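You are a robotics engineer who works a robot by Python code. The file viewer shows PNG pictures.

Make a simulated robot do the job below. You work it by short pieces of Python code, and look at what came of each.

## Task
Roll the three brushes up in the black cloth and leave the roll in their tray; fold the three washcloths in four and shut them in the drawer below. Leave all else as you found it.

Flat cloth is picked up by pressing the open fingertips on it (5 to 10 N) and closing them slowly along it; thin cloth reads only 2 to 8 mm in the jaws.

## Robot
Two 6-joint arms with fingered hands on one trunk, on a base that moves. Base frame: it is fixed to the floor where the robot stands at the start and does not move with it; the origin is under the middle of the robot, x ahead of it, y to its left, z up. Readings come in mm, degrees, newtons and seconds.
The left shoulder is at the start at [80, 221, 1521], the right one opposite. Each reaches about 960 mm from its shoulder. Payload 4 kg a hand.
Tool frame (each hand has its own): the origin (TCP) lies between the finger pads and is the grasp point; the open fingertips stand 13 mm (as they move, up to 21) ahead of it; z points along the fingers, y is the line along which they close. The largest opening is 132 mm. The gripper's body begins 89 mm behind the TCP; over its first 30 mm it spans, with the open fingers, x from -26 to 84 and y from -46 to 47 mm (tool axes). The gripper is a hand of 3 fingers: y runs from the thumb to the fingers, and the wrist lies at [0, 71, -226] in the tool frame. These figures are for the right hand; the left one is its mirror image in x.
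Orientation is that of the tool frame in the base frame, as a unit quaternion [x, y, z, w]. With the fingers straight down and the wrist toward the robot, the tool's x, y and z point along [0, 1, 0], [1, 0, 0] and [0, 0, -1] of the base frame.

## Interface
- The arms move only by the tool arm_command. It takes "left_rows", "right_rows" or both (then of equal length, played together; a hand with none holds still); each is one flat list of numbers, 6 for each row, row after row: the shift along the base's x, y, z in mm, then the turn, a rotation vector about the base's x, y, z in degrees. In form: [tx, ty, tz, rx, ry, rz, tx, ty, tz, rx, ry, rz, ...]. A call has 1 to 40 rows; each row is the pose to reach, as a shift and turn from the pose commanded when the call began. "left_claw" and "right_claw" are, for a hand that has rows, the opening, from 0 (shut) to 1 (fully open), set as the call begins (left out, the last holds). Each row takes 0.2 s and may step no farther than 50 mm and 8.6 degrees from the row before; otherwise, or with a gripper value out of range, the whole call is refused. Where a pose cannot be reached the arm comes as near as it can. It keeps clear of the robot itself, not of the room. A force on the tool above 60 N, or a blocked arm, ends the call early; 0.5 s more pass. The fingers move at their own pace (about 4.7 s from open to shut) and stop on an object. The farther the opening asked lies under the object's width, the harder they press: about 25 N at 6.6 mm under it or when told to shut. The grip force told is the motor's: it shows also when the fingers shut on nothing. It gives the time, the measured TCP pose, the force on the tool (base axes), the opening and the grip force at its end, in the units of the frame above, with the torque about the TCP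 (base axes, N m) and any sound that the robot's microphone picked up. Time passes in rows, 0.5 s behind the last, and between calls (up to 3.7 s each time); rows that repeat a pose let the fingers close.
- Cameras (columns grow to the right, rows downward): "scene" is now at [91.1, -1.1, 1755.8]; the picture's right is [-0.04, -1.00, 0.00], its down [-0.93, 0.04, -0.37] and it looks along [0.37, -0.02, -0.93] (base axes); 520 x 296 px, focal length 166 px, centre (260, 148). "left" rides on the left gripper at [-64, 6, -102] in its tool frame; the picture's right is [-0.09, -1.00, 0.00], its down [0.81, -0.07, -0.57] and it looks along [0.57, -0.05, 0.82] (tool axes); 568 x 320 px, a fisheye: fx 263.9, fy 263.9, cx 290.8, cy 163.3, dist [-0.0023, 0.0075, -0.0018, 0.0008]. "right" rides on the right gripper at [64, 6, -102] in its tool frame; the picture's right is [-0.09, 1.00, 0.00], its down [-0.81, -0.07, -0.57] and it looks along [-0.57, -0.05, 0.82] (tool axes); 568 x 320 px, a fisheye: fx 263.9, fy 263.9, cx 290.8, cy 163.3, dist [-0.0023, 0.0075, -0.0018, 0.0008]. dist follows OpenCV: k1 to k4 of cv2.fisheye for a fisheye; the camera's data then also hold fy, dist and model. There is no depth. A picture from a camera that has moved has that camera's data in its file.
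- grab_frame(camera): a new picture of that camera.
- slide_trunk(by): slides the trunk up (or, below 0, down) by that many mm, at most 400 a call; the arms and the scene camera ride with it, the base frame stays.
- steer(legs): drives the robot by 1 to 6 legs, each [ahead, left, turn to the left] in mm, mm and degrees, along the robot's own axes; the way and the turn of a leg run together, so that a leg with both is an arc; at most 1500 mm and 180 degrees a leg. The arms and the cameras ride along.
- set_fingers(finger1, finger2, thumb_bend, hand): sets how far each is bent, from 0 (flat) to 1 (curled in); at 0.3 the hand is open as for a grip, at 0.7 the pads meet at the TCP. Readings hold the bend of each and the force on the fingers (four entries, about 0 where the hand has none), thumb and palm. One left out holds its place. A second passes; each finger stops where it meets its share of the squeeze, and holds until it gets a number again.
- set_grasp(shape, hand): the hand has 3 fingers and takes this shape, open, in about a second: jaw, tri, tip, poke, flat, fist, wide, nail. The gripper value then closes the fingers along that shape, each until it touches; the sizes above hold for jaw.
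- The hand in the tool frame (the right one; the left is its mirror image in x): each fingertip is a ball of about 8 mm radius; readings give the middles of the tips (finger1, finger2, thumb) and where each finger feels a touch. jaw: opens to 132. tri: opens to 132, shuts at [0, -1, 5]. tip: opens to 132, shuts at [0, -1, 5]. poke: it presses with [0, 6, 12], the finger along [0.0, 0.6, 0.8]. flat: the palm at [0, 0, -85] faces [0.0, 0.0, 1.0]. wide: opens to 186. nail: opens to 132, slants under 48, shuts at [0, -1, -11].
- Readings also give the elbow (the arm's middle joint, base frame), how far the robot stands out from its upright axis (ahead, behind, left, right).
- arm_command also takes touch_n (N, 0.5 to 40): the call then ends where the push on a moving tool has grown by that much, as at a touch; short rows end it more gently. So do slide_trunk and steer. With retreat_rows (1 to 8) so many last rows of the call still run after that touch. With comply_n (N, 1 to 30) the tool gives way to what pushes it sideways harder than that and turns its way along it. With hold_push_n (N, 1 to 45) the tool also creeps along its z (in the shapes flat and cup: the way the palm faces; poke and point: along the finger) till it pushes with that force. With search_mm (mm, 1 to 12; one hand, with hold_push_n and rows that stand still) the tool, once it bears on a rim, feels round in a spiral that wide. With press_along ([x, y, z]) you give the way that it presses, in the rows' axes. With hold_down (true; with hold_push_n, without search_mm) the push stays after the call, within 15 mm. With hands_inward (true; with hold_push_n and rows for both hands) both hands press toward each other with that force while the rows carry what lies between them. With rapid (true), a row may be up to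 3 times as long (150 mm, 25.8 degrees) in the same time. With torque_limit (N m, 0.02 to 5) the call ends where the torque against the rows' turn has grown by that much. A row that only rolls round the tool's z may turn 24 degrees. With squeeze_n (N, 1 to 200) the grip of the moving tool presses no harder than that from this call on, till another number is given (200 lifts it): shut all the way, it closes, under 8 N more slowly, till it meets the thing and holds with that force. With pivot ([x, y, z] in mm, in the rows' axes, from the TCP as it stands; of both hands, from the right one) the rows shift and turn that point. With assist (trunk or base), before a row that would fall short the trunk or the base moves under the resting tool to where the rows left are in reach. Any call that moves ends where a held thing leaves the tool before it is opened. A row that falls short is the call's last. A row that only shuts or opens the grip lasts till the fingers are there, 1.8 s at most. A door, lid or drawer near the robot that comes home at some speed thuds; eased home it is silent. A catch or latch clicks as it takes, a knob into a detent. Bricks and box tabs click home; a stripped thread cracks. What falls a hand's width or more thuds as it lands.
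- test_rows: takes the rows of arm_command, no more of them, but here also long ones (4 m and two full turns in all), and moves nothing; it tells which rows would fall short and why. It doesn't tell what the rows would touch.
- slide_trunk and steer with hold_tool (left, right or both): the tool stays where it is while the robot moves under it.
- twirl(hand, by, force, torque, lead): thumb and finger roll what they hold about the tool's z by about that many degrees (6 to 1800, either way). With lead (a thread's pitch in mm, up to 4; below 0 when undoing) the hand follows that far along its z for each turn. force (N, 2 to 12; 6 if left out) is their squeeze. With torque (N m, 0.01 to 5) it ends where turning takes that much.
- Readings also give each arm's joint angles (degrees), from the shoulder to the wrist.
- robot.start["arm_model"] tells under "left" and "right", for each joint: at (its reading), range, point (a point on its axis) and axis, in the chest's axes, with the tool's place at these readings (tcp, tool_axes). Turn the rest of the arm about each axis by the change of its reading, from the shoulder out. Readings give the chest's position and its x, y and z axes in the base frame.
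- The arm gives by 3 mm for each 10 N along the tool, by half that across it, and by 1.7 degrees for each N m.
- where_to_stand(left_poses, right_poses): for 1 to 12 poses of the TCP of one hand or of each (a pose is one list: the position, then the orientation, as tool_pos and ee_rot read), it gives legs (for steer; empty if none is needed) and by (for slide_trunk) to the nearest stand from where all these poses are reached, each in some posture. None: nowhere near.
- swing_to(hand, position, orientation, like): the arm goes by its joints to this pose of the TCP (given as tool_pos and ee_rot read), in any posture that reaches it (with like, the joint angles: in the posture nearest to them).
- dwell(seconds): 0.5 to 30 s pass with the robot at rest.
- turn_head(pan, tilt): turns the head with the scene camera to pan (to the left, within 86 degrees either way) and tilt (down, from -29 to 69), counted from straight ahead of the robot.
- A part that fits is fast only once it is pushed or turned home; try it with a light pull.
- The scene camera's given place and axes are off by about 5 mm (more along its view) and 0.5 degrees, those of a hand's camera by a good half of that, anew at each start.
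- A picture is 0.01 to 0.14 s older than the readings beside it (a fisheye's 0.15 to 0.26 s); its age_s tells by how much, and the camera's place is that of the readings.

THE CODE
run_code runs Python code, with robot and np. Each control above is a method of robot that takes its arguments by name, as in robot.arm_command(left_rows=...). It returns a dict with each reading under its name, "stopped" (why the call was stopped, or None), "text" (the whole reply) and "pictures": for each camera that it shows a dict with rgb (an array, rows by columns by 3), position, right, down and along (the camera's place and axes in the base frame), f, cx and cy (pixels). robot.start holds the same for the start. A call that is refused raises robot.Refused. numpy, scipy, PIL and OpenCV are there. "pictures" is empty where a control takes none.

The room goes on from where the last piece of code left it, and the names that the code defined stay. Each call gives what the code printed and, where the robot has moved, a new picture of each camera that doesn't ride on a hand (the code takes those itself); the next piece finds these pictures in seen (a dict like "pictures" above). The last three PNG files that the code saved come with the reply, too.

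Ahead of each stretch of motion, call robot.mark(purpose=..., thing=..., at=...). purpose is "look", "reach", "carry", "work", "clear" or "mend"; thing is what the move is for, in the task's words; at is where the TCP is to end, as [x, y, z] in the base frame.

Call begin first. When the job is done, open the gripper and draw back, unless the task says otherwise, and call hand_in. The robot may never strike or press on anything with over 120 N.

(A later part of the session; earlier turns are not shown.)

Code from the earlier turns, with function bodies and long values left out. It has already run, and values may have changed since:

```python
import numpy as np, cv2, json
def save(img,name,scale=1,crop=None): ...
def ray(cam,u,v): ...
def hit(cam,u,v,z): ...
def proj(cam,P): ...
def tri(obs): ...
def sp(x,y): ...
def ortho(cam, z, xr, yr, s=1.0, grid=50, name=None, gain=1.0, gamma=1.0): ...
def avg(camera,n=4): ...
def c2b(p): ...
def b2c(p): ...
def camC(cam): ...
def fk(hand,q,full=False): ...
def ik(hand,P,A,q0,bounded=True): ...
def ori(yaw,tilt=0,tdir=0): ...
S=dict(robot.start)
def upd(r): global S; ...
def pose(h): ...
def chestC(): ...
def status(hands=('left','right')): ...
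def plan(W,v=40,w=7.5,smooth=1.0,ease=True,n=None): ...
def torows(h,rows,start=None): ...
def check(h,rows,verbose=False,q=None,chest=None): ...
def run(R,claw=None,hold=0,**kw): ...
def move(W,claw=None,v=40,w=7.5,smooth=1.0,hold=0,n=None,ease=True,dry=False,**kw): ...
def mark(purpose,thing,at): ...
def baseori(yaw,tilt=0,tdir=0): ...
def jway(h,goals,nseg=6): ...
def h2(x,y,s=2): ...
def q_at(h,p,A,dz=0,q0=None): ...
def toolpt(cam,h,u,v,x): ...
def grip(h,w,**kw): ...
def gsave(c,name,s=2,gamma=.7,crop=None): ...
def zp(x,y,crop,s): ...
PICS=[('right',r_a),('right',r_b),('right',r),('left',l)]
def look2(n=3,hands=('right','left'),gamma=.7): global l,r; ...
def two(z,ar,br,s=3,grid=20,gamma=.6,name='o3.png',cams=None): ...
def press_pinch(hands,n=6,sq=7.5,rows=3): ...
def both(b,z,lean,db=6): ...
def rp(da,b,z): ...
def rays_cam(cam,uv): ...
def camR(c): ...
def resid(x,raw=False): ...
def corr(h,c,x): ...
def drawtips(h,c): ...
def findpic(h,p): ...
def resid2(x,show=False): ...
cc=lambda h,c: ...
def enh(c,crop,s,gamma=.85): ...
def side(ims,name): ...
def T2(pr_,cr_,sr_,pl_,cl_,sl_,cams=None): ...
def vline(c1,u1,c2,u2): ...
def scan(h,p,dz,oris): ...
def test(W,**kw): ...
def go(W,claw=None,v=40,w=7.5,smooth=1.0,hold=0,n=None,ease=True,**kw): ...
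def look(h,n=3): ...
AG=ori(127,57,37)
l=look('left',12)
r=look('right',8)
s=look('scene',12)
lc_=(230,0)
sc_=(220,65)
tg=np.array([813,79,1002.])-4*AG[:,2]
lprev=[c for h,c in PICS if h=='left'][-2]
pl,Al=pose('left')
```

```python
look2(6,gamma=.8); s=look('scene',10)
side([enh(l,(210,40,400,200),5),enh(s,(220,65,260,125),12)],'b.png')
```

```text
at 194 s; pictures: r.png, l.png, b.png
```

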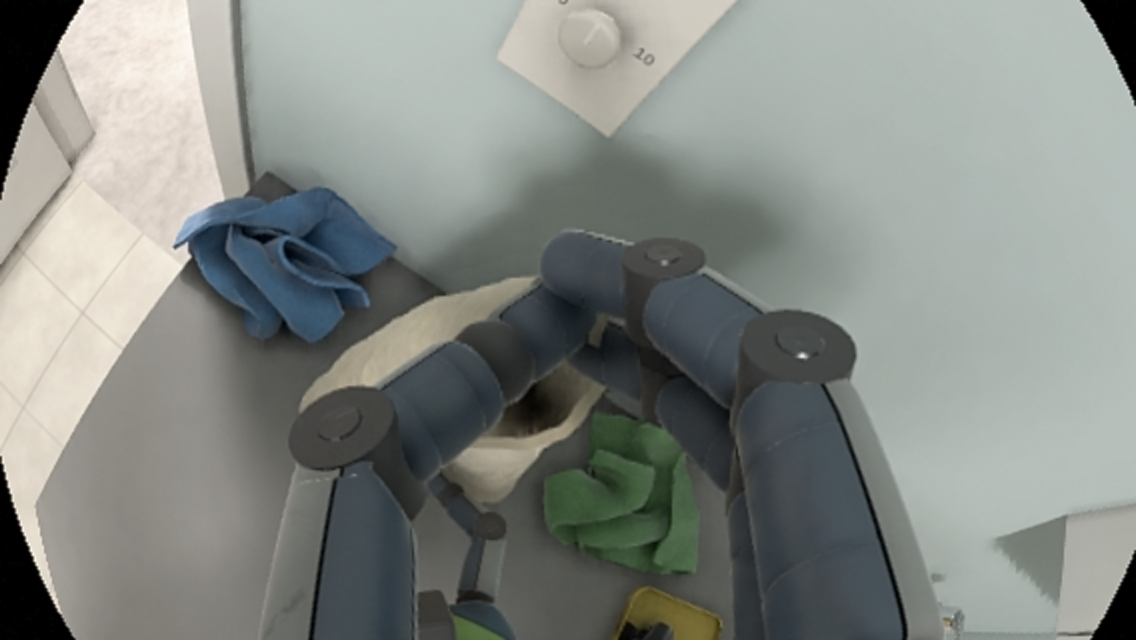

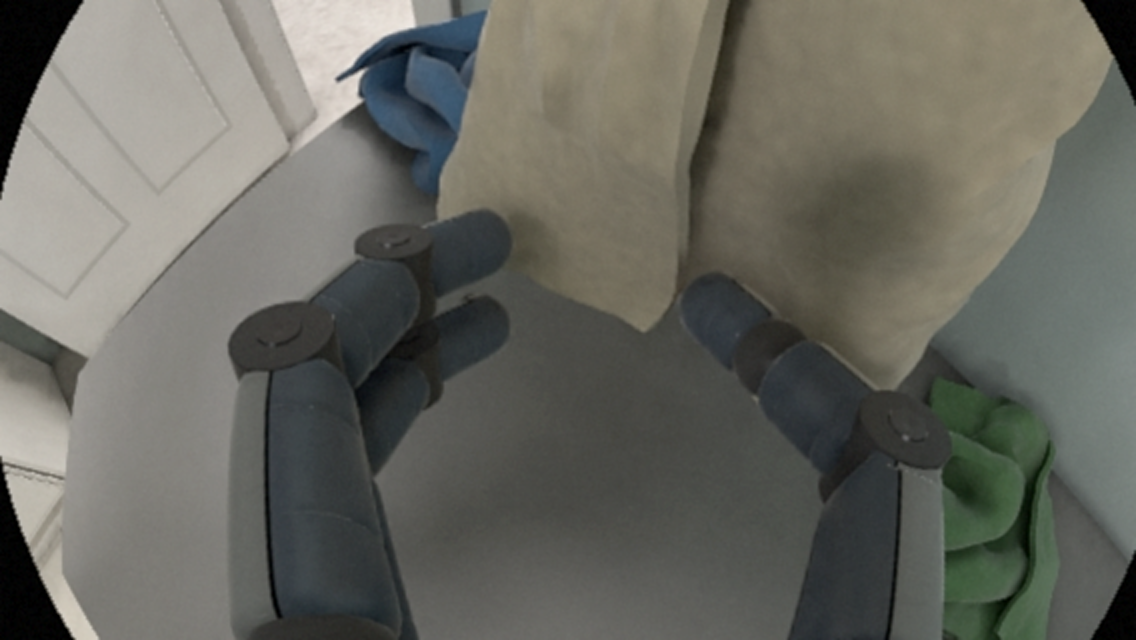

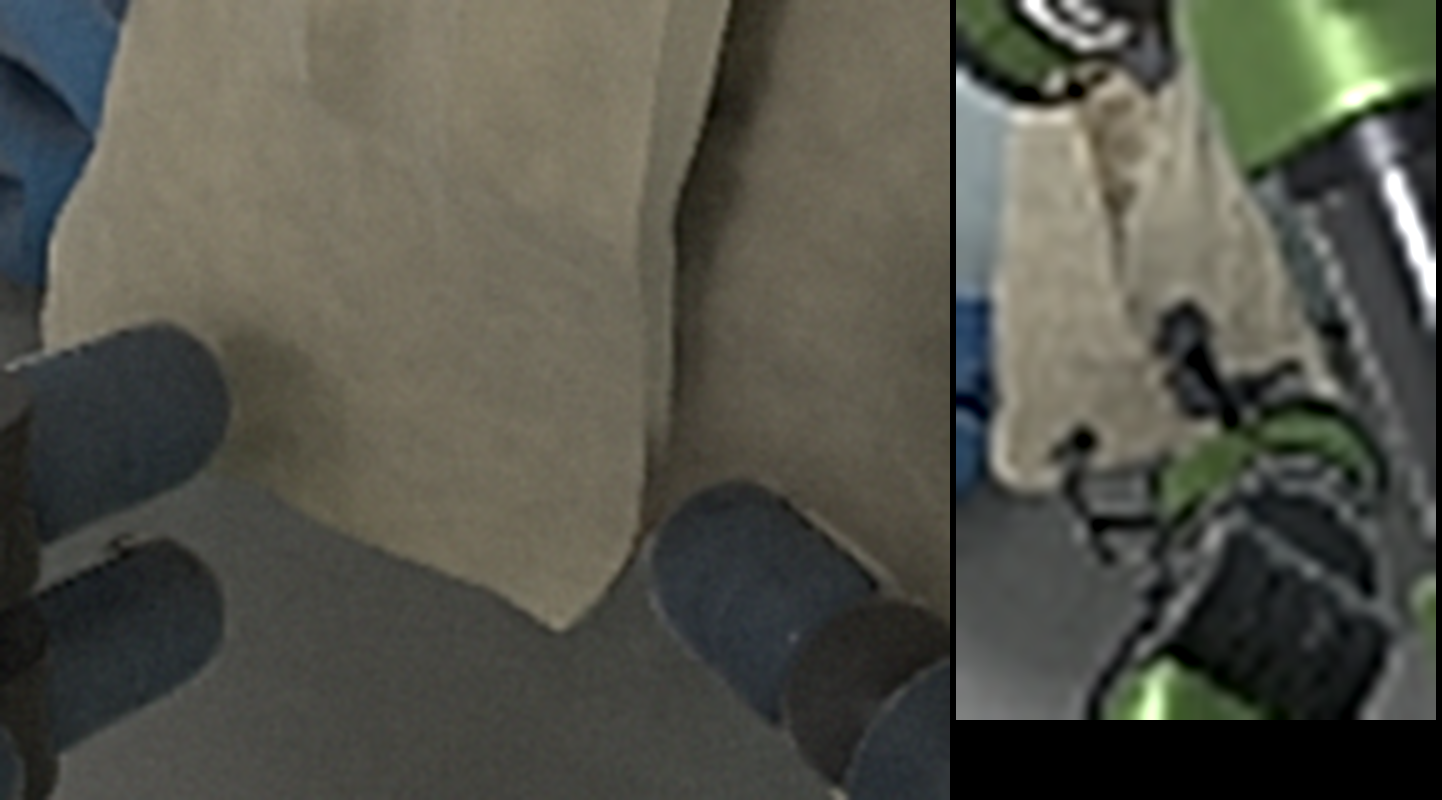

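```python
pl,Al=pose('left')
run({'left':[(pl+np.array([4,20,0])*f,Al) for f in(.25,.55,.85,1)]})
look2(1,hands=['left'],gamma=.8); gsave(l,'l0.png')
grip('left',0,squeeze_n=15)
status(['left']); print(S['left_fingertips'])
look2(1,gamma=.8)
```

```text
NOTE: ["left joints allow a turn about the tool's z of: [330.0, -10.0]"]
NOTE: ['left_mean force: [4.51, -2.01, -1.46]', 'right_mean force: [0.62, -0.54, -1.43]', "left joints allow a turn about the tool's z of: [330.0, -10.0]"]
left p [ 814.3   97.  1004.1] y [-0.61, 0.8, 0.0] z [0.67, 0.51, -0.55] F [ 3.7 -3.5 -1.6] w 0.0 gf 14.8 ff [0.0, 0.1, 0.0, 0.0, 0.0, 0.1] q [-22.0, 8.8, 0.0, 83.8, -26.3, -30.5, 141.6]
t 198.5 stopped None chest [ 135.7  -18.2 1515.4]
[[-12.2, 3.0, 5.3], [12.1, 2.8, 5.8], [0.0, -6.0, 5.7]]
at 199 s; pictures: scene, l0.png, r.png, l.png
```

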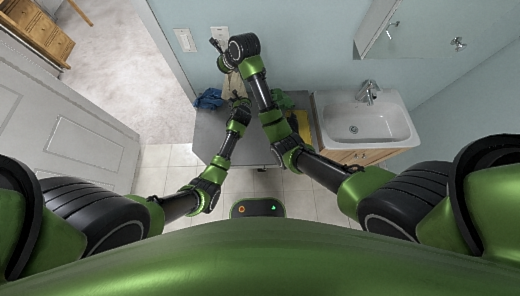

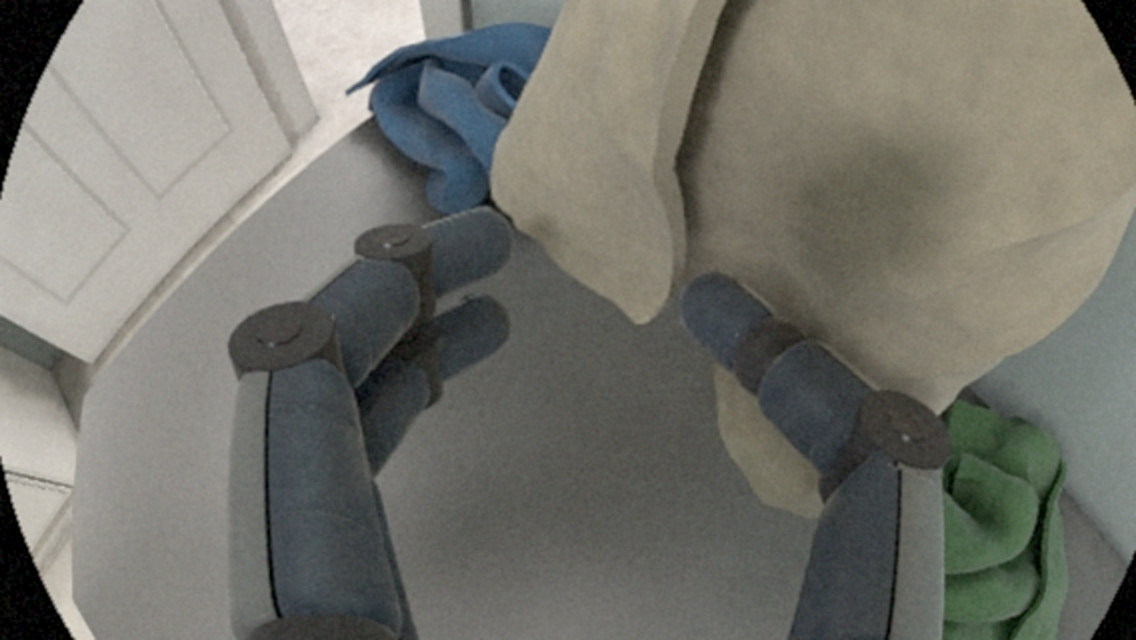

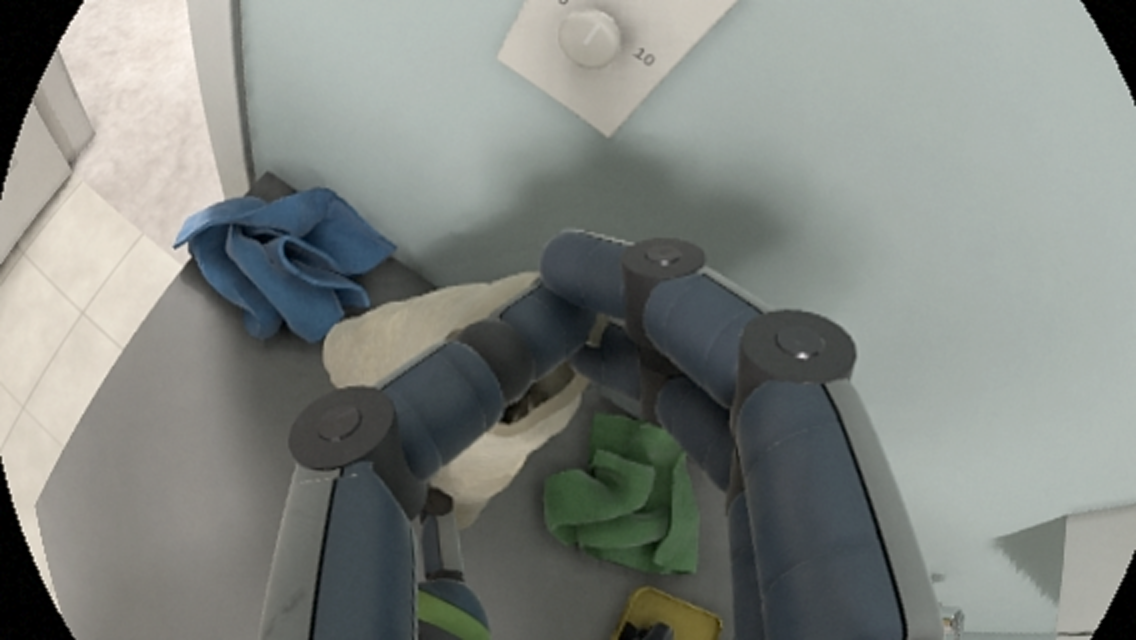

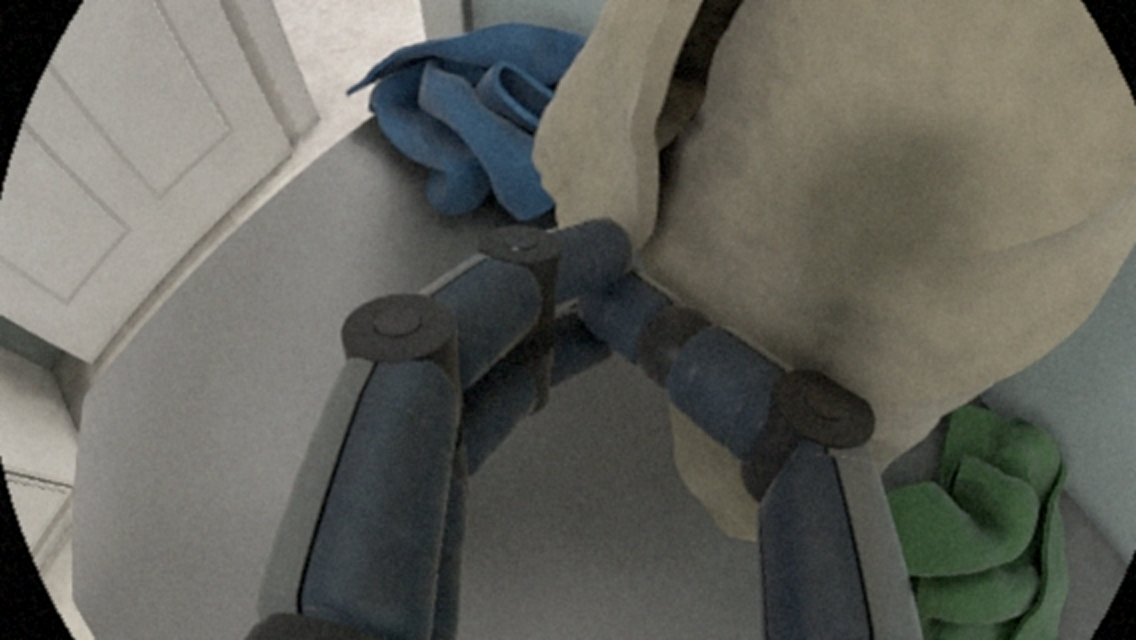

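```python
pl,Al=pose('left')
AV=ori(112,78,22)
mark('mend','beige washcloth',[770,70,1115])
go({'left':[(pl-40*Al[:,2]+[-5,0,0],Al),([745,58,1080],ori(118,70,28)),([745,58,1115],AV)]},v=[14,20,16],claw={'left':34},smooth=.7)
status(['left'])
```

```text
NOTE: ["left joints allow a turn about the tool's z of: [70.0, 0.0]"]
left p [ 745.    57.4 1114.6] y [-0.38, 0.93, -0.0] z [0.91, 0.37, -0.21] F [ 5.2 -1.7 -1.4] w 34.5 gf 0.1 ff [0.0, 0.0, 0.0, 0.0, 0.0, 0.0] q [-28.5, -6.1, 0.0, 106.3, -27.6, -21.5, 125.3]
t 202.2 stopped None chest [ 135.1  -18.1 1515.4]
at 202 s; pictures: scene
```

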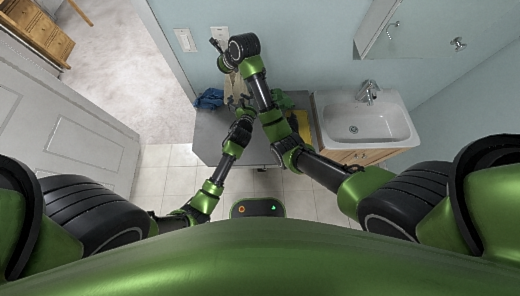

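```python
status()
look2()
sc=look('scene')
from PIL import Image
Image.fromarray(sc['rgb']).resize((1560,888),Image.BICUBIC).save('s.png')
import inspect
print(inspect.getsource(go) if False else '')
```

```text
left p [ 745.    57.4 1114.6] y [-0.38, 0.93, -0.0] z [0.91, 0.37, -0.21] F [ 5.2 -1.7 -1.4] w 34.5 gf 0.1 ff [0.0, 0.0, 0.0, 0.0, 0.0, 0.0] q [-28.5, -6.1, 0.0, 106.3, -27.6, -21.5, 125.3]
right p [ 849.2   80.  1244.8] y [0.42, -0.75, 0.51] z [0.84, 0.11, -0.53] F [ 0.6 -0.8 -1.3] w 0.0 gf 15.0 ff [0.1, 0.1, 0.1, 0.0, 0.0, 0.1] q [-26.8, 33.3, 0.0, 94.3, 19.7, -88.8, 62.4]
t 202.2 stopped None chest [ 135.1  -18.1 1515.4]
at 207 s; pictures: r.png, l.png, s.png
```

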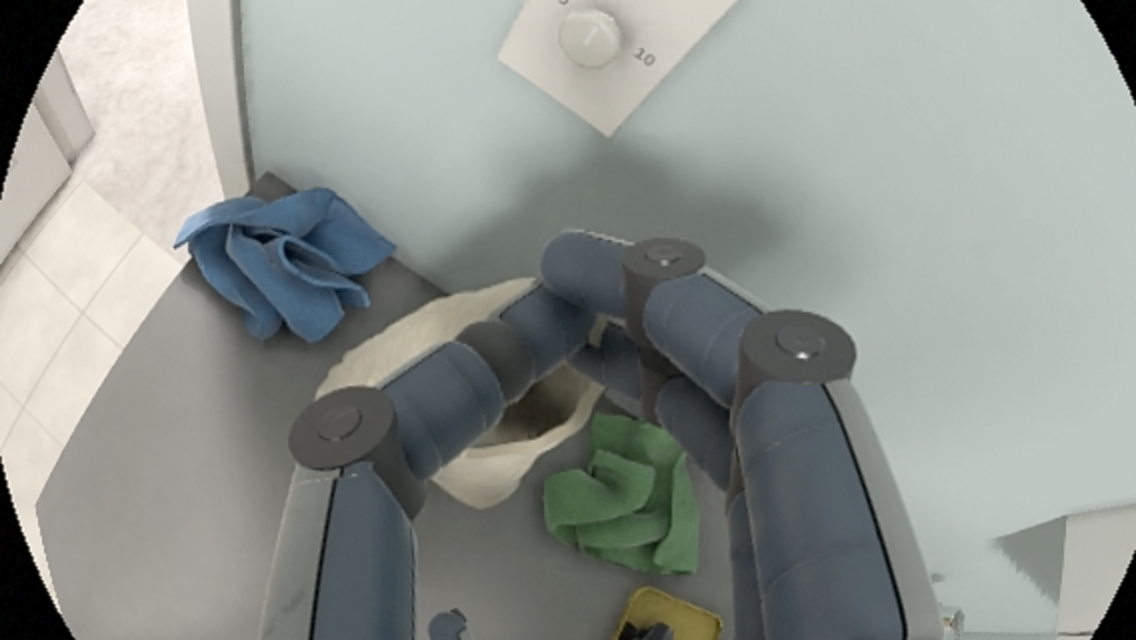

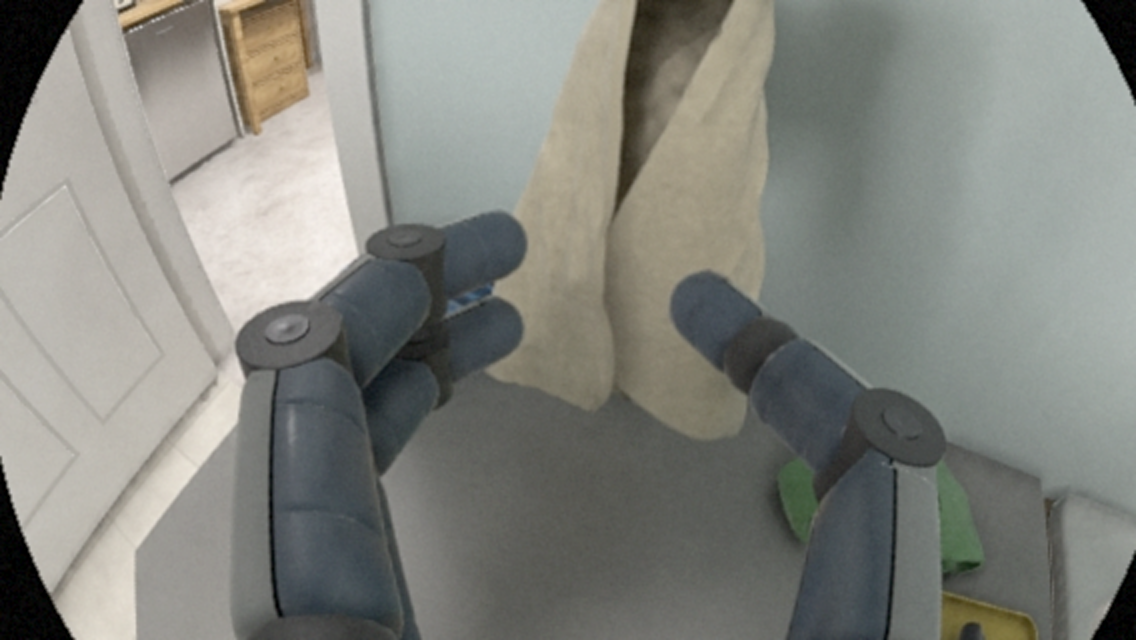

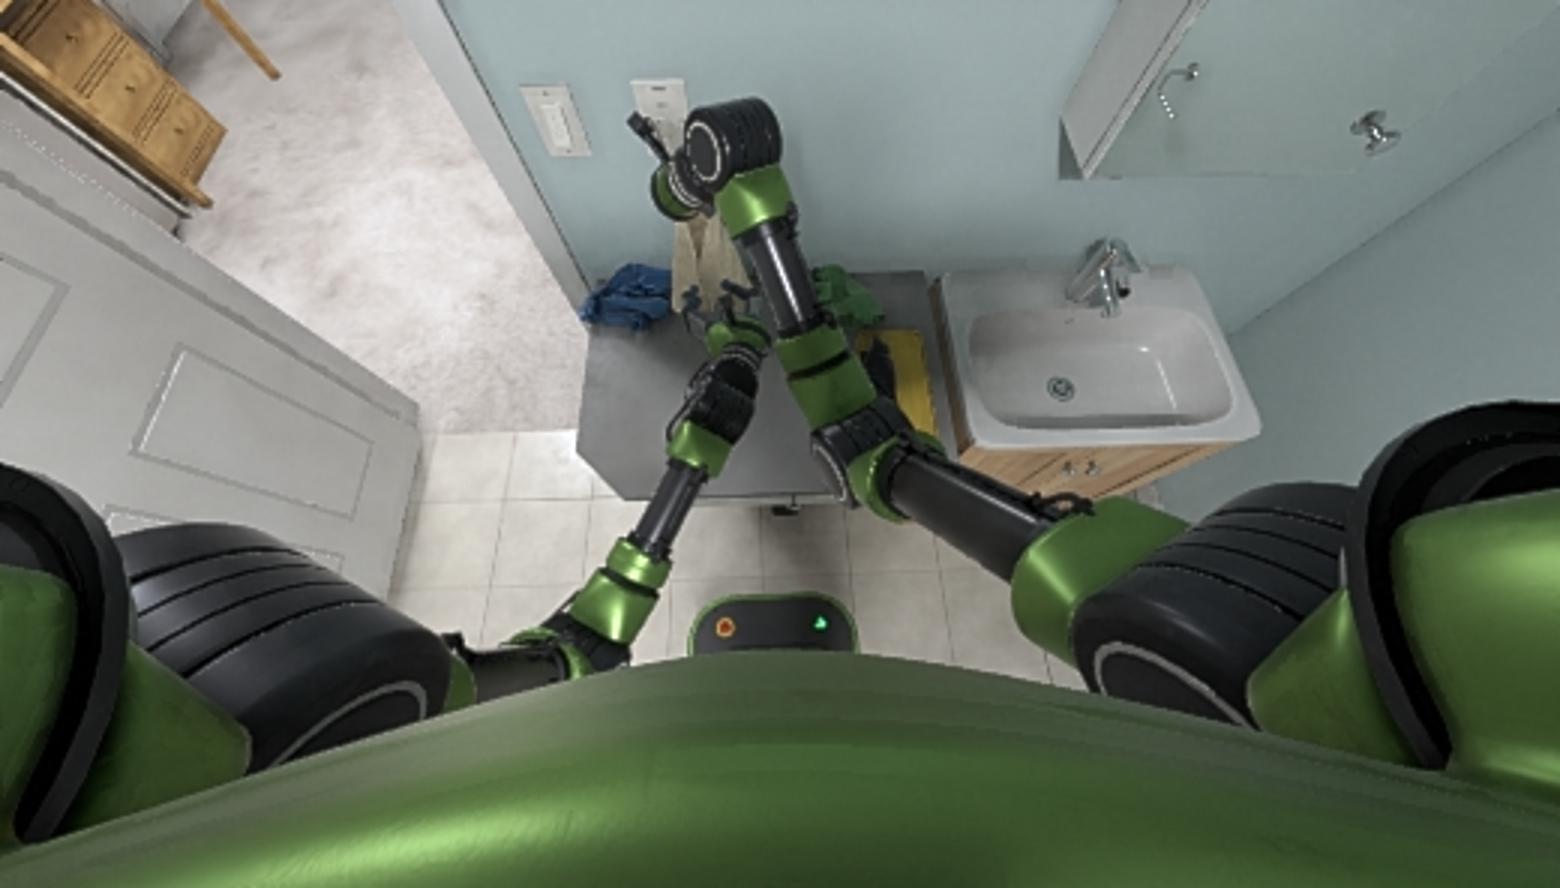

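```python
print(l['position'] if 'position' in l else l.keys())
print({k:(np.round(v,2) if k!='rgb' and not isinstance(v,(str,list)) else None) for k,v in l.items()})
import inspect
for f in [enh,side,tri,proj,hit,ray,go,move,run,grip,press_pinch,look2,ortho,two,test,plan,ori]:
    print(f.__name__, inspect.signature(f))
im=enh(sc,(215,60,265,115),16)
print(type(im))
side([im,enh(l,(230,0,400,230),4)],'z.png')
```

```text
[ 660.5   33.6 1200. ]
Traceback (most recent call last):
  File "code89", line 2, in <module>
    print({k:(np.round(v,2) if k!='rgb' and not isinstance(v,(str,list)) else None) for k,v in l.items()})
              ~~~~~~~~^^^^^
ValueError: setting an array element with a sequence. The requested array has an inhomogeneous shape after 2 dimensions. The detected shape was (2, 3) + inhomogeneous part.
at 207 s; pictures: none, as the robot has not moved
```

```python
print(l.keys())
import inspect
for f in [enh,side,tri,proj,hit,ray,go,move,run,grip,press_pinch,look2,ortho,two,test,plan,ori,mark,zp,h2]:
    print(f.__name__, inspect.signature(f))
im=enh(sc,(215,60,265,115),16)
print(type(im))
side([im,enh(l,(230,0,400,220),4)],'z.png')
print(len(PICS))
```

```text
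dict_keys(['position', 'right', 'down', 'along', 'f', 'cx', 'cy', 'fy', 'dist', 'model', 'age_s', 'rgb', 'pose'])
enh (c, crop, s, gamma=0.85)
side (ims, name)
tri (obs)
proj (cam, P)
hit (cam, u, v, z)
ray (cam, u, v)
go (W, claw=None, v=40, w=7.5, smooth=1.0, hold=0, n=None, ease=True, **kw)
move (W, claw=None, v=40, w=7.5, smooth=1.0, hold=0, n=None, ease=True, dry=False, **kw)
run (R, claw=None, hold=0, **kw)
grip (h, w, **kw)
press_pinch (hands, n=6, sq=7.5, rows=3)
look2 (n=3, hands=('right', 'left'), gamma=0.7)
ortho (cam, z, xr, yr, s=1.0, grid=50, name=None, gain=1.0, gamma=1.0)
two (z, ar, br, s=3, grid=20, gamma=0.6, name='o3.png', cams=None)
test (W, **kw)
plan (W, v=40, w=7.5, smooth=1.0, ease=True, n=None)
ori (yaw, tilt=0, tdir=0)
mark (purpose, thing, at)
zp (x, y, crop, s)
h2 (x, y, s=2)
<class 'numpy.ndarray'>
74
at 207 s; pictures: z.png
```

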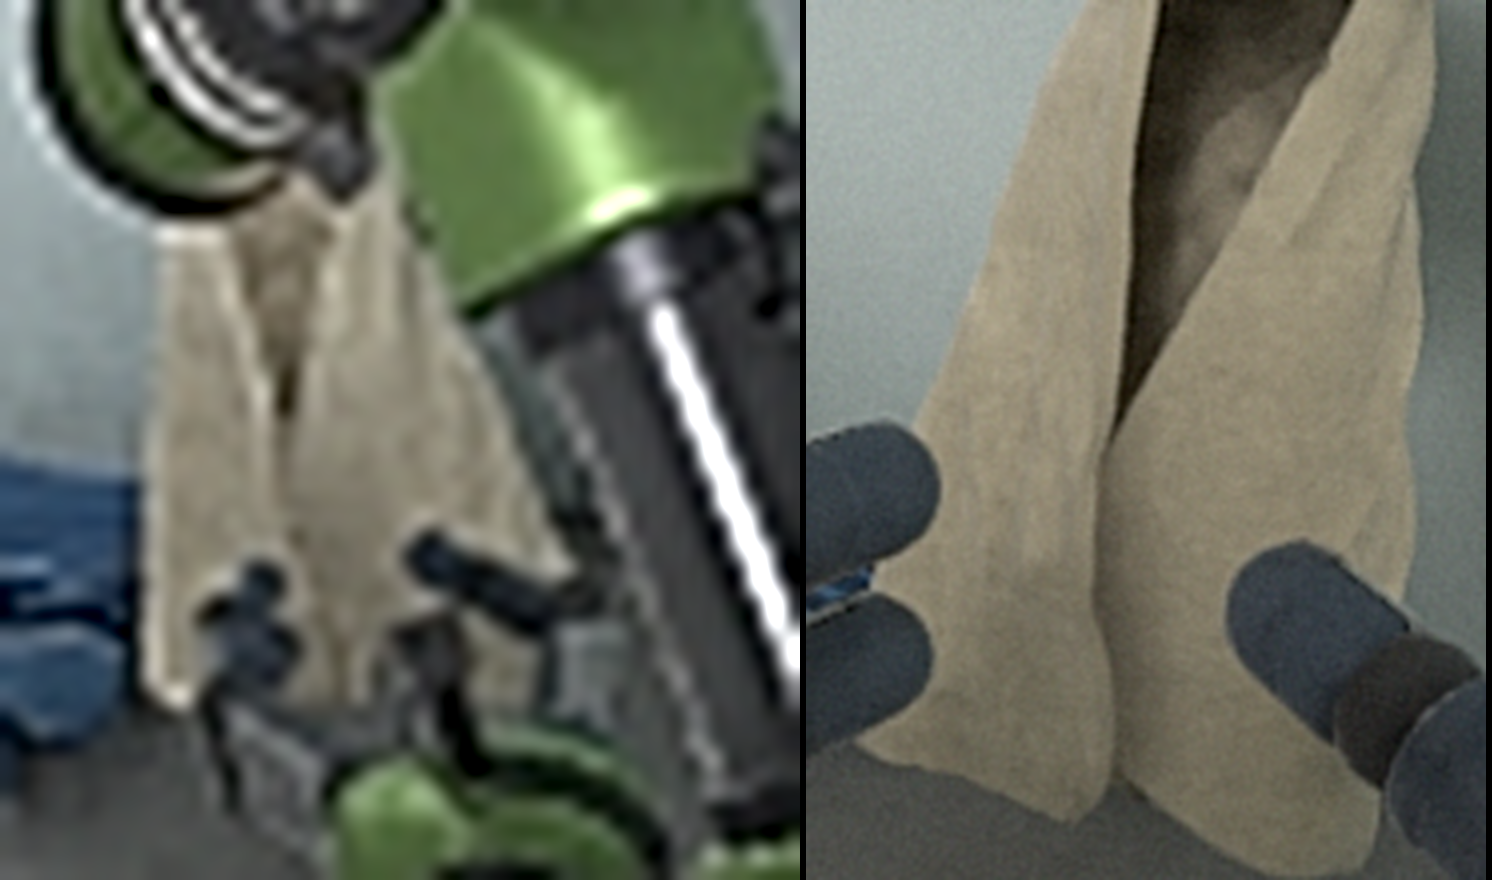

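```python
def hita(cam,u,v,a):
    d=ray(cam,u,v); p=np.array(cam['position']); 
    if isinstance(d,tuple): d=d[-1]
    return p+d*(a-p[0])/d[0]
Lp=[(1155,5),(1138,150),(1130,290),(1112,440),(1095,600),(1112,730),(1072,820)]
for x,y in Lp:
    u,v=zp(x-806,y,(230,0),4); print('L',(x,y),[np.round(hita(l,u,v,a)) for a in (810,830)])
for x,y in [(1355,5),(1280,150),(1205,290),(1112,440)]:
    u,v=zp(x-806,y,(230,0),4); print('R',(x,y),[np.round(hita(l,u,v,a)) for a in (810,830)])
for x,y in [(222,240),(255,340),(275,420),(290,540),(340,220),(305,400)]:
    u,v=zp(x,y,(215,60),16); print('S',(x,y),[np.round(hita(sc,u,v,a)) for a in (810,830)])
side([enh(r,(150,120,330,270),6,0.7)],'z.png')
```

```text
L (1155, 5) [array([ 810.,   78., 1169.]), array([ 830.,   84., 1165.])]
L (1138, 150) [array([ 810.,   77., 1146.]), array([ 830.,   83., 1139.])]
L (1130, 290) [array([ 810.,   75., 1122.]), array([ 830.,   81., 1112.])]
L (1112, 440) [array([ 810.,   74., 1092.]), array([ 830.,   79., 1078.])]
L (1095, 600) [array([ 810.,   72., 1053.]), array([ 830.,   77., 1033.])]
L (1112, 730) [array([ 810.,   63., 1016.]), array([830.,  67., 992.])]
L (1072, 820) [array([810.,  68., 976.]), array([830.,  73., 947.])]
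R (1355, 5) [array([ 810.,   50., 1176.]), array([ 830.,   52., 1173.])]
R (1280, 150) [array([ 810.,   56., 1152.]), array([ 830.,   59., 1146.])]
R (1205, 290) [array([ 810.,   63., 1126.]), array([ 830.,   67., 1116.])]
R (1112, 440) [array([ 810.,   74., 1092.]), array([ 830.,   79., 1078.])]
S (222, 240) [array([ 810.,   83., 1186.]), array([ 830.,   87., 1166.])]
S (255, 340) [array([ 810.,   80., 1148.]), array([ 830.,   84., 1128.])]
S (275, 420) [array([ 810.,   79., 1116.]), array([ 830.,   83., 1094.])]
S (290, 540) [array([ 810.,   82., 1063.]), array([ 830.,   86., 1039.])]
S (340, 220) [array([ 810.,   50., 1192.]), array([ 830.,   53., 1173.])]
S (305, 400) [array([ 810.,   69., 1124.]), array([ 830.,   72., 1102.])]
at 207 s; pictures: z.png
```

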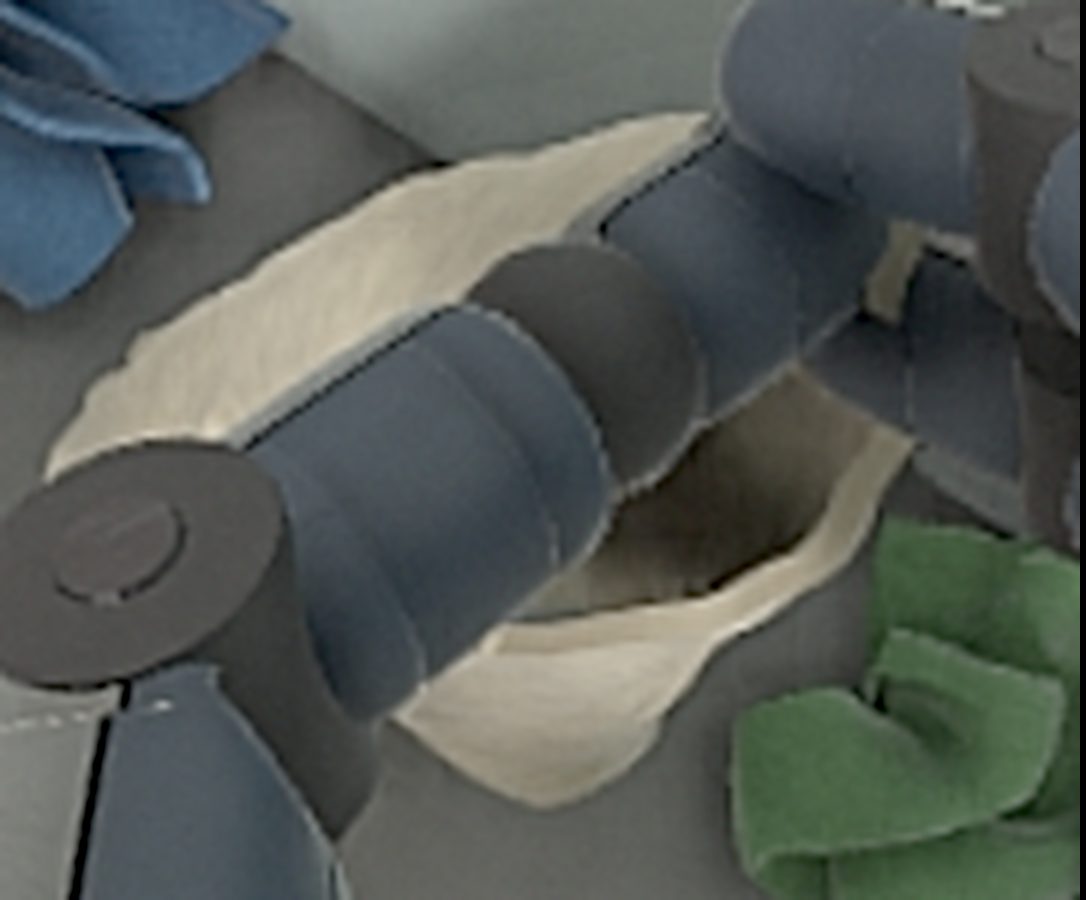

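```python
from scipy.interpolate import interp1d
print(r['position'])
Rl=np.array([zp(x-806,y,(230,0),4) for x,y in [(1355,5),(1280,150),(1205,290),(1112,440)]])
t=np.linspace(0,3,61); Rl_i=interp1d(range(4),Rl,axis=0)(t)
for x,y in [(880,430),(815,520),(760,565),(700,595),(600,612),(520,622)]:
    u,v=zp(x,y,(150,120),6)
    best=None
    for (ul,vl) in Rl_i:
        res=tri([(r,u,v),(l,ul,vl)])
        P=res[0] if isinstance(res,tuple) else res
        e=np.linalg.norm(np.ravel(proj(l,P))[:2]-[ul,vl])+np.linalg.norm(np.ravel(proj(r,P))[:2]-[u,v])
        if best is None or e<best[0]: best=(e,P,ul,vl)
    print((x,y),np.round(best[0],1),np.round(best[1]),np.round(best[2:]))
```

```text
[ 791.   106.8 1346.2]
(880, 430) 19.1 [ 869.   50. 1170.] [367.   1.]
(815, 520) 13.2 [ 855.   51. 1171.] [367.   1.]
(760, 565) 6.6 [ 847.   52. 1171.] [367.   1.]
(700, 595) 0.4 [ 841.   54. 1168.] [365.   4.]
(600, 612) 0.1 [ 838.   59. 1148.] [351.  32.]
(520, 622) 0.1 [ 835.   64. 1128.] [338.  56.]
at 207 s; pictures: none, as the robot has not moved
```

```python
for tilt in (90,98,105):
    A=ori(98,tilt,8)
    rows,txt=test({'left':[(np.array([808,79,1160.]),A),(np.array([848,106,1160.]),A)]})
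    print(tilt,txt[:400])
```

```text
90 ['every row is in reach']
98 ['every row is in reach']
105 ["left hand would fall short: row 3, 4, 5 (row 3: the arm can't take that pose from this posture; short by 6.0 mm and 3.0 degrees; another posture of the arm reaches the last pose; with assist the robot looks for a place from which the rows are in reach)"]
at 209 s; pictures: scene
```

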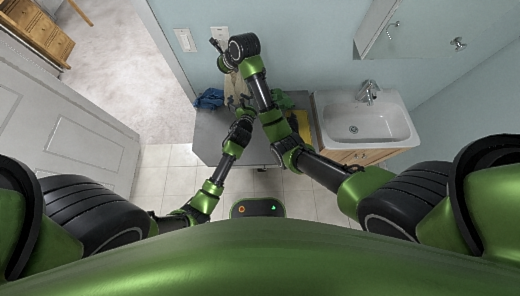

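```python
AL=ori(98,97,8)
mark('reach','beige washcloth',[848,106,1156])
go({'left':[(np.array([806,78,1156.]),AL)]},claw={'left':20},v=25,w=6)
status(); look2()
```

```text
NOTE: ["left joints allow a turn about the tool's z of: [0.0, 0.0]"]
left p [ 805.8   78.1 1156.8] y [-0.14, 0.99, 0.0] z [0.98, 0.13, 0.12] F [ 6.4 -2.1 -1.5] w 19.7 gf 0.0 ff [0.0, 0.0, 0.0, 0.0, 0.1, 0.0] q [-13.3, -1.8, 0.0, 96.7, 92.3, -19.2, -5.2]
right p [ 849.1   80.1 1244.8] y [0.42, -0.75, 0.51] z [0.84, 0.11, -0.53] F [ 0.4 -0.6 -1.5] w 0.0 gf 15.1 ff [0.1, 0.0, 0.0, 0.1, 0.0, 0.0] q [-26.8, 33.3, 0.0, 94.4, 19.7, -88.9, 62.5]
t 210.7 stopped None chest [ 135.4  -18.  1515.4]
at 211 s; pictures: scene, r.png, l.png
```

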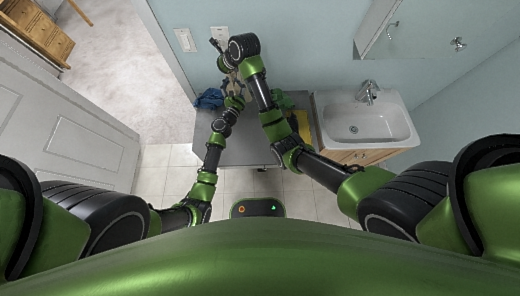

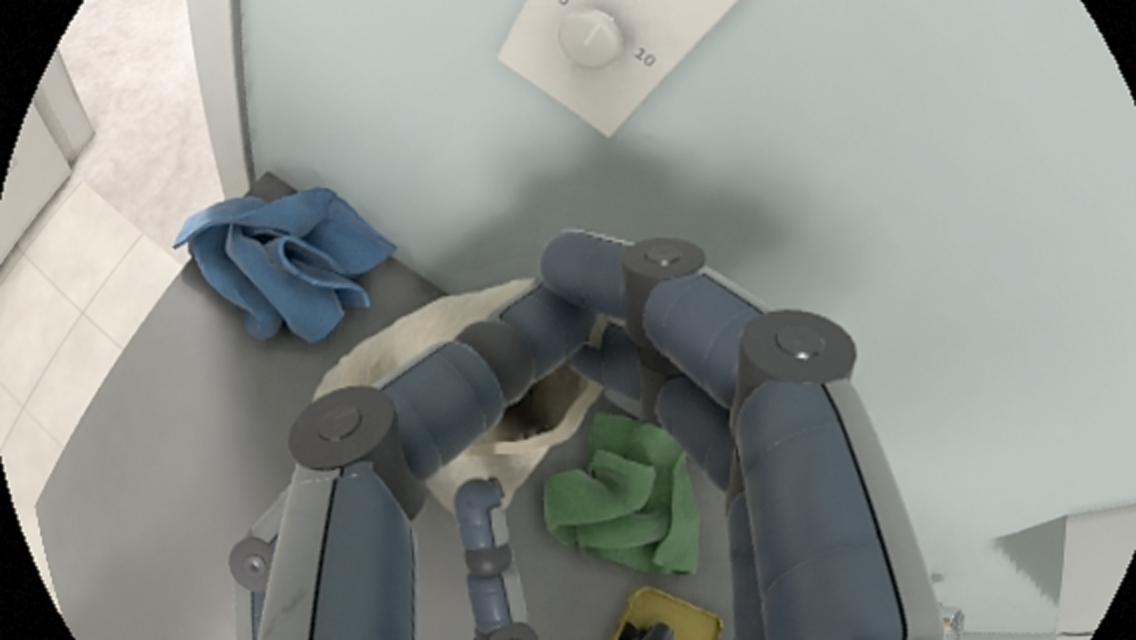

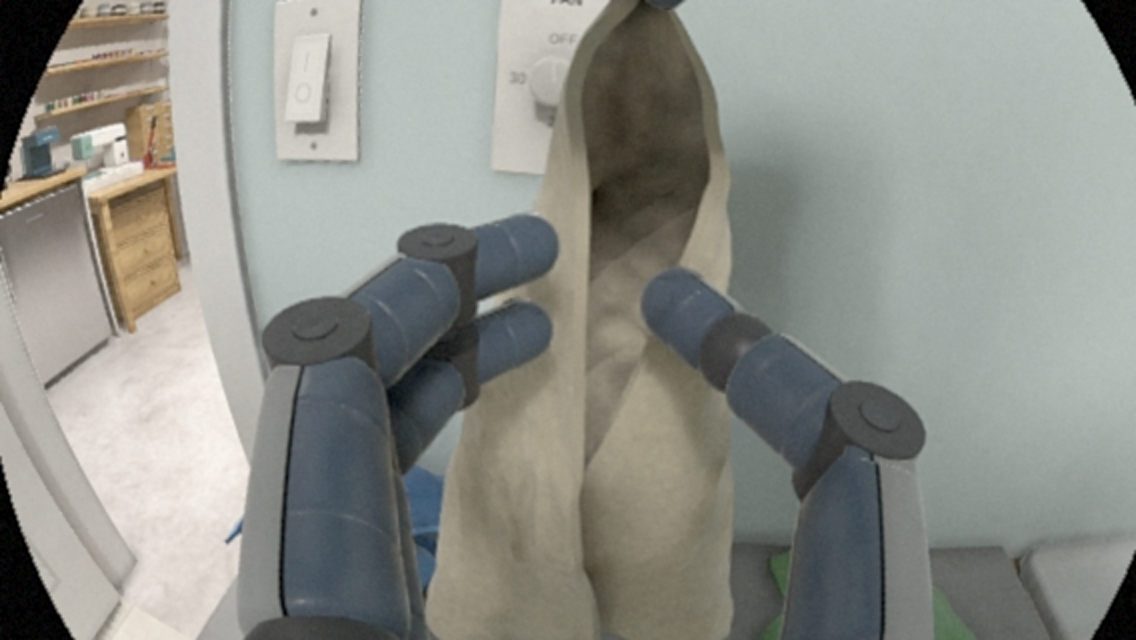

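```python
print(l['position'])
for P in [(831,84,1160),(840,56,1160),(838,59,1148),(835,64,1128),(831,84,1130),(848,97,1156)]:
    print(P,np.round(np.ravel(proj(l,np.array(P,float)))[:2]*2))
for x,y in [(588,160),(588,230),(588,300),(585,400),(585,470),(590,580)]:
    u,v=h2(x,y); print((x,y),[np.round(hita(l,u,v,a)) for a in (820,835,850)])
for x,y in [(545,190),(520,290),(470,410),(450,480),(430,600)]:
    u,v=h2(x,y); print('sil',(x,y),[np.round(hita(l,u,v,a)) for a in (850,880)])
side([enh(r,(190,190,320,300),8,0.7)],'z.png')
```

```text
[ 695.3   72.4 1209.4]
(831, 84, 1160) [583. 251.]
(840, 56, 1160) [682. 254.]
(838, 59, 1148) [666. 293.]
(835, 64, 1128) [639. 354.]
(831, 84, 1130) [574. 346.]
(848, 97, 1156) [546. 240.]
(588, 160) [array([ 820.,   84., 1187.]), array([ 835.,   85., 1185.]), array([ 850.,   87., 1182.])]
(588, 230) [array([ 820.,   82., 1170.]), array([ 835.,   84., 1165.]), array([ 850.,   85., 1160.])]
(588, 300) [array([ 820.,   81., 1151.]), array([ 835.,   82., 1144.]), array([ 850.,   83., 1137.])]
(585, 400) [array([ 820.,   78., 1119.]), array([ 835.,   79., 1108.]), array([ 850.,   80., 1097.])]
(585, 470) [array([ 820.,   76., 1091.]), array([ 835.,   76., 1077.]), array([ 850.,   77., 1063.])]
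(590, 580) [array([ 820.,   68., 1030.]), array([ 835.,   67., 1008.]), array([850.,  67., 987.])]
sil (545, 190) [array([ 850.,   99., 1171.]), array([ 880.,  104., 1164.])]
sil (520, 290) [array([ 850.,  105., 1137.]), array([ 880.,  112., 1123.])]
sil (470, 410) [array([ 850.,  123., 1084.]), array([ 880.,  133., 1060.])]
sil (450, 480) [array([ 850.,  134., 1043.]), array([ 880.,  146., 1011.])]
sil (430, 600) [array([850., 156., 934.]), array([880., 172., 881.])]
at 211 s; pictures: z.png
```

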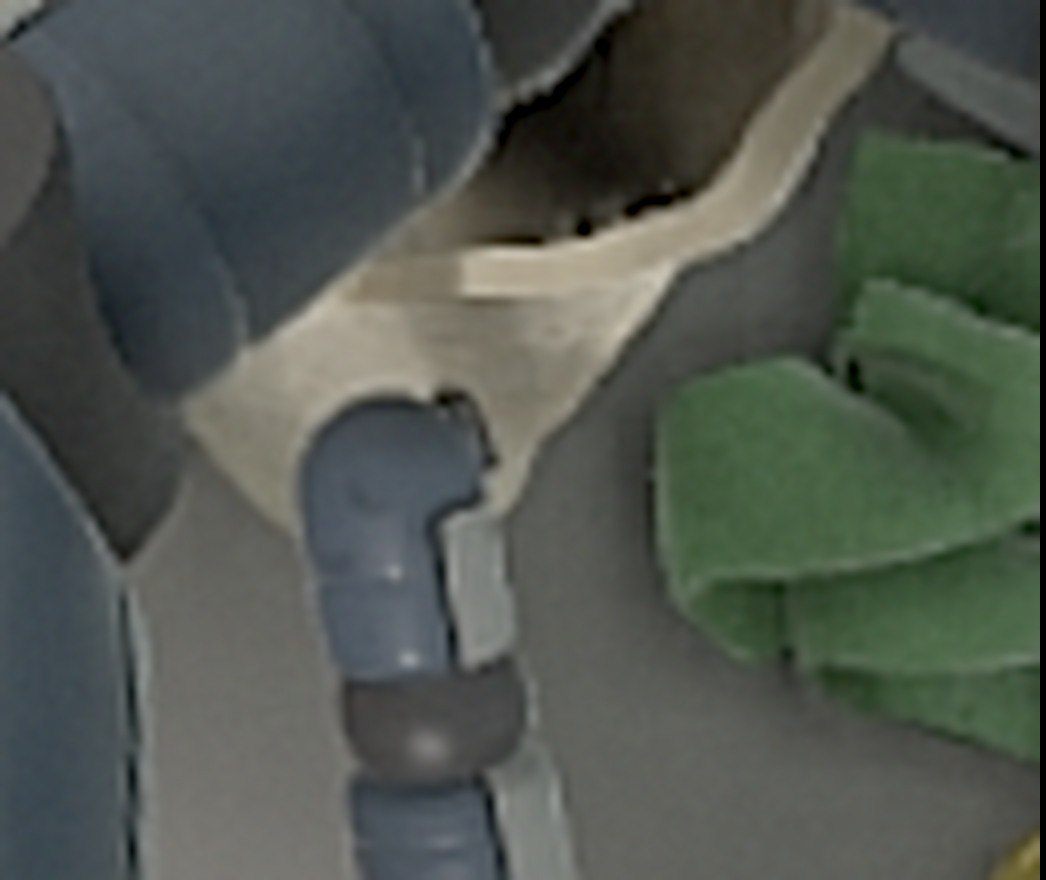

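```python
go({'left':[(np.array([829,89,1160.]),AL),(np.array([848,102,1161.]),AL)]},v=15,w=6)
look2(hands=('left',))
grip('left',2,squeeze_n=2)
status(); 
import shutil; shutil.copy('l.png','l0.png')
look2()
print(S['left'].keys() if 'left' in S else S.keys())
```

```text
NOTE: ["left joints allow a turn about the tool's z of: [270.0, -40.0]"]
NOTE: ['left_mean force: [6.31, 0.25, -1.13]', 'right_mean force: [0.55, -0.52, -1.44]', "left joints allow a turn about the tool's z of: [270.0, -40.0]"]
left p [ 848.3  101.8 1160.4] y [-0.14, 0.99, 0.0] z [0.98, 0.14, 0.12] F [ 5.8 -1.8 -1.3] w 0.0 gf 1.8 ff [0.0, 0.0, 0.0, 0.0, 0.1, 0.0] q [-9.0, 3.9, 0.0, 90.9, 92.4, -23.0, -5.0]
right p [ 849.1   80.2 1244.8] y [0.42, -0.75, 0.51] z [0.84, 0.11, -0.53] F [ 0.4 -0.7 -1.5] w 0.0 gf 14.7 ff [0.0, 0.0, 0.0, 0.0, 0.1, 0.0] q [-26.8, 33.3, 0.0, 94.4, 19.7, -88.9, 62.5]
t 215.3 stopped None chest [ 135.6  -18.  1515.4]
dict_keys(['stopped', 'text', 't', 'left_tool_pos', 'left_ee_rot', 'left_force', 'left_moment', 'left_gripper_width', 'left_finger_force', 'left_shape', 'left_bend', 'left_finger forces', 'left_fingertips', 'left_joint angles', 'left_elbow', 'right_tool_pos', 'right_ee_rot', 'right_force', 'right_moment', 'right_gripper_width', 'right_finger_force', 'right_shape', 'right_bend', 'right_finger forces', 'right_fingertips', 'right_joint angles', 'right_elbow', 'trunk travel left (down, up)', 'robot x, y, heading', 'stands out', 'chest position', 'chest axes', 'head pan, tilt', 'pictures', 'arm_model', "left joints allow a turn about the tool's z of", "right joints allow a turn about the tool's z of", 'stopped in row 5 (right hand)', 'left_mean force', 'right_mean force', 'right_touch', 'stopped in row 3 (right hand)', 'left_touch', 'stopped in row 6 (right hand)', 'left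 hand out of reach, approached as far as the arm can'])
at 216 s; pictures: scene, l0.png, r.png, l.png
```

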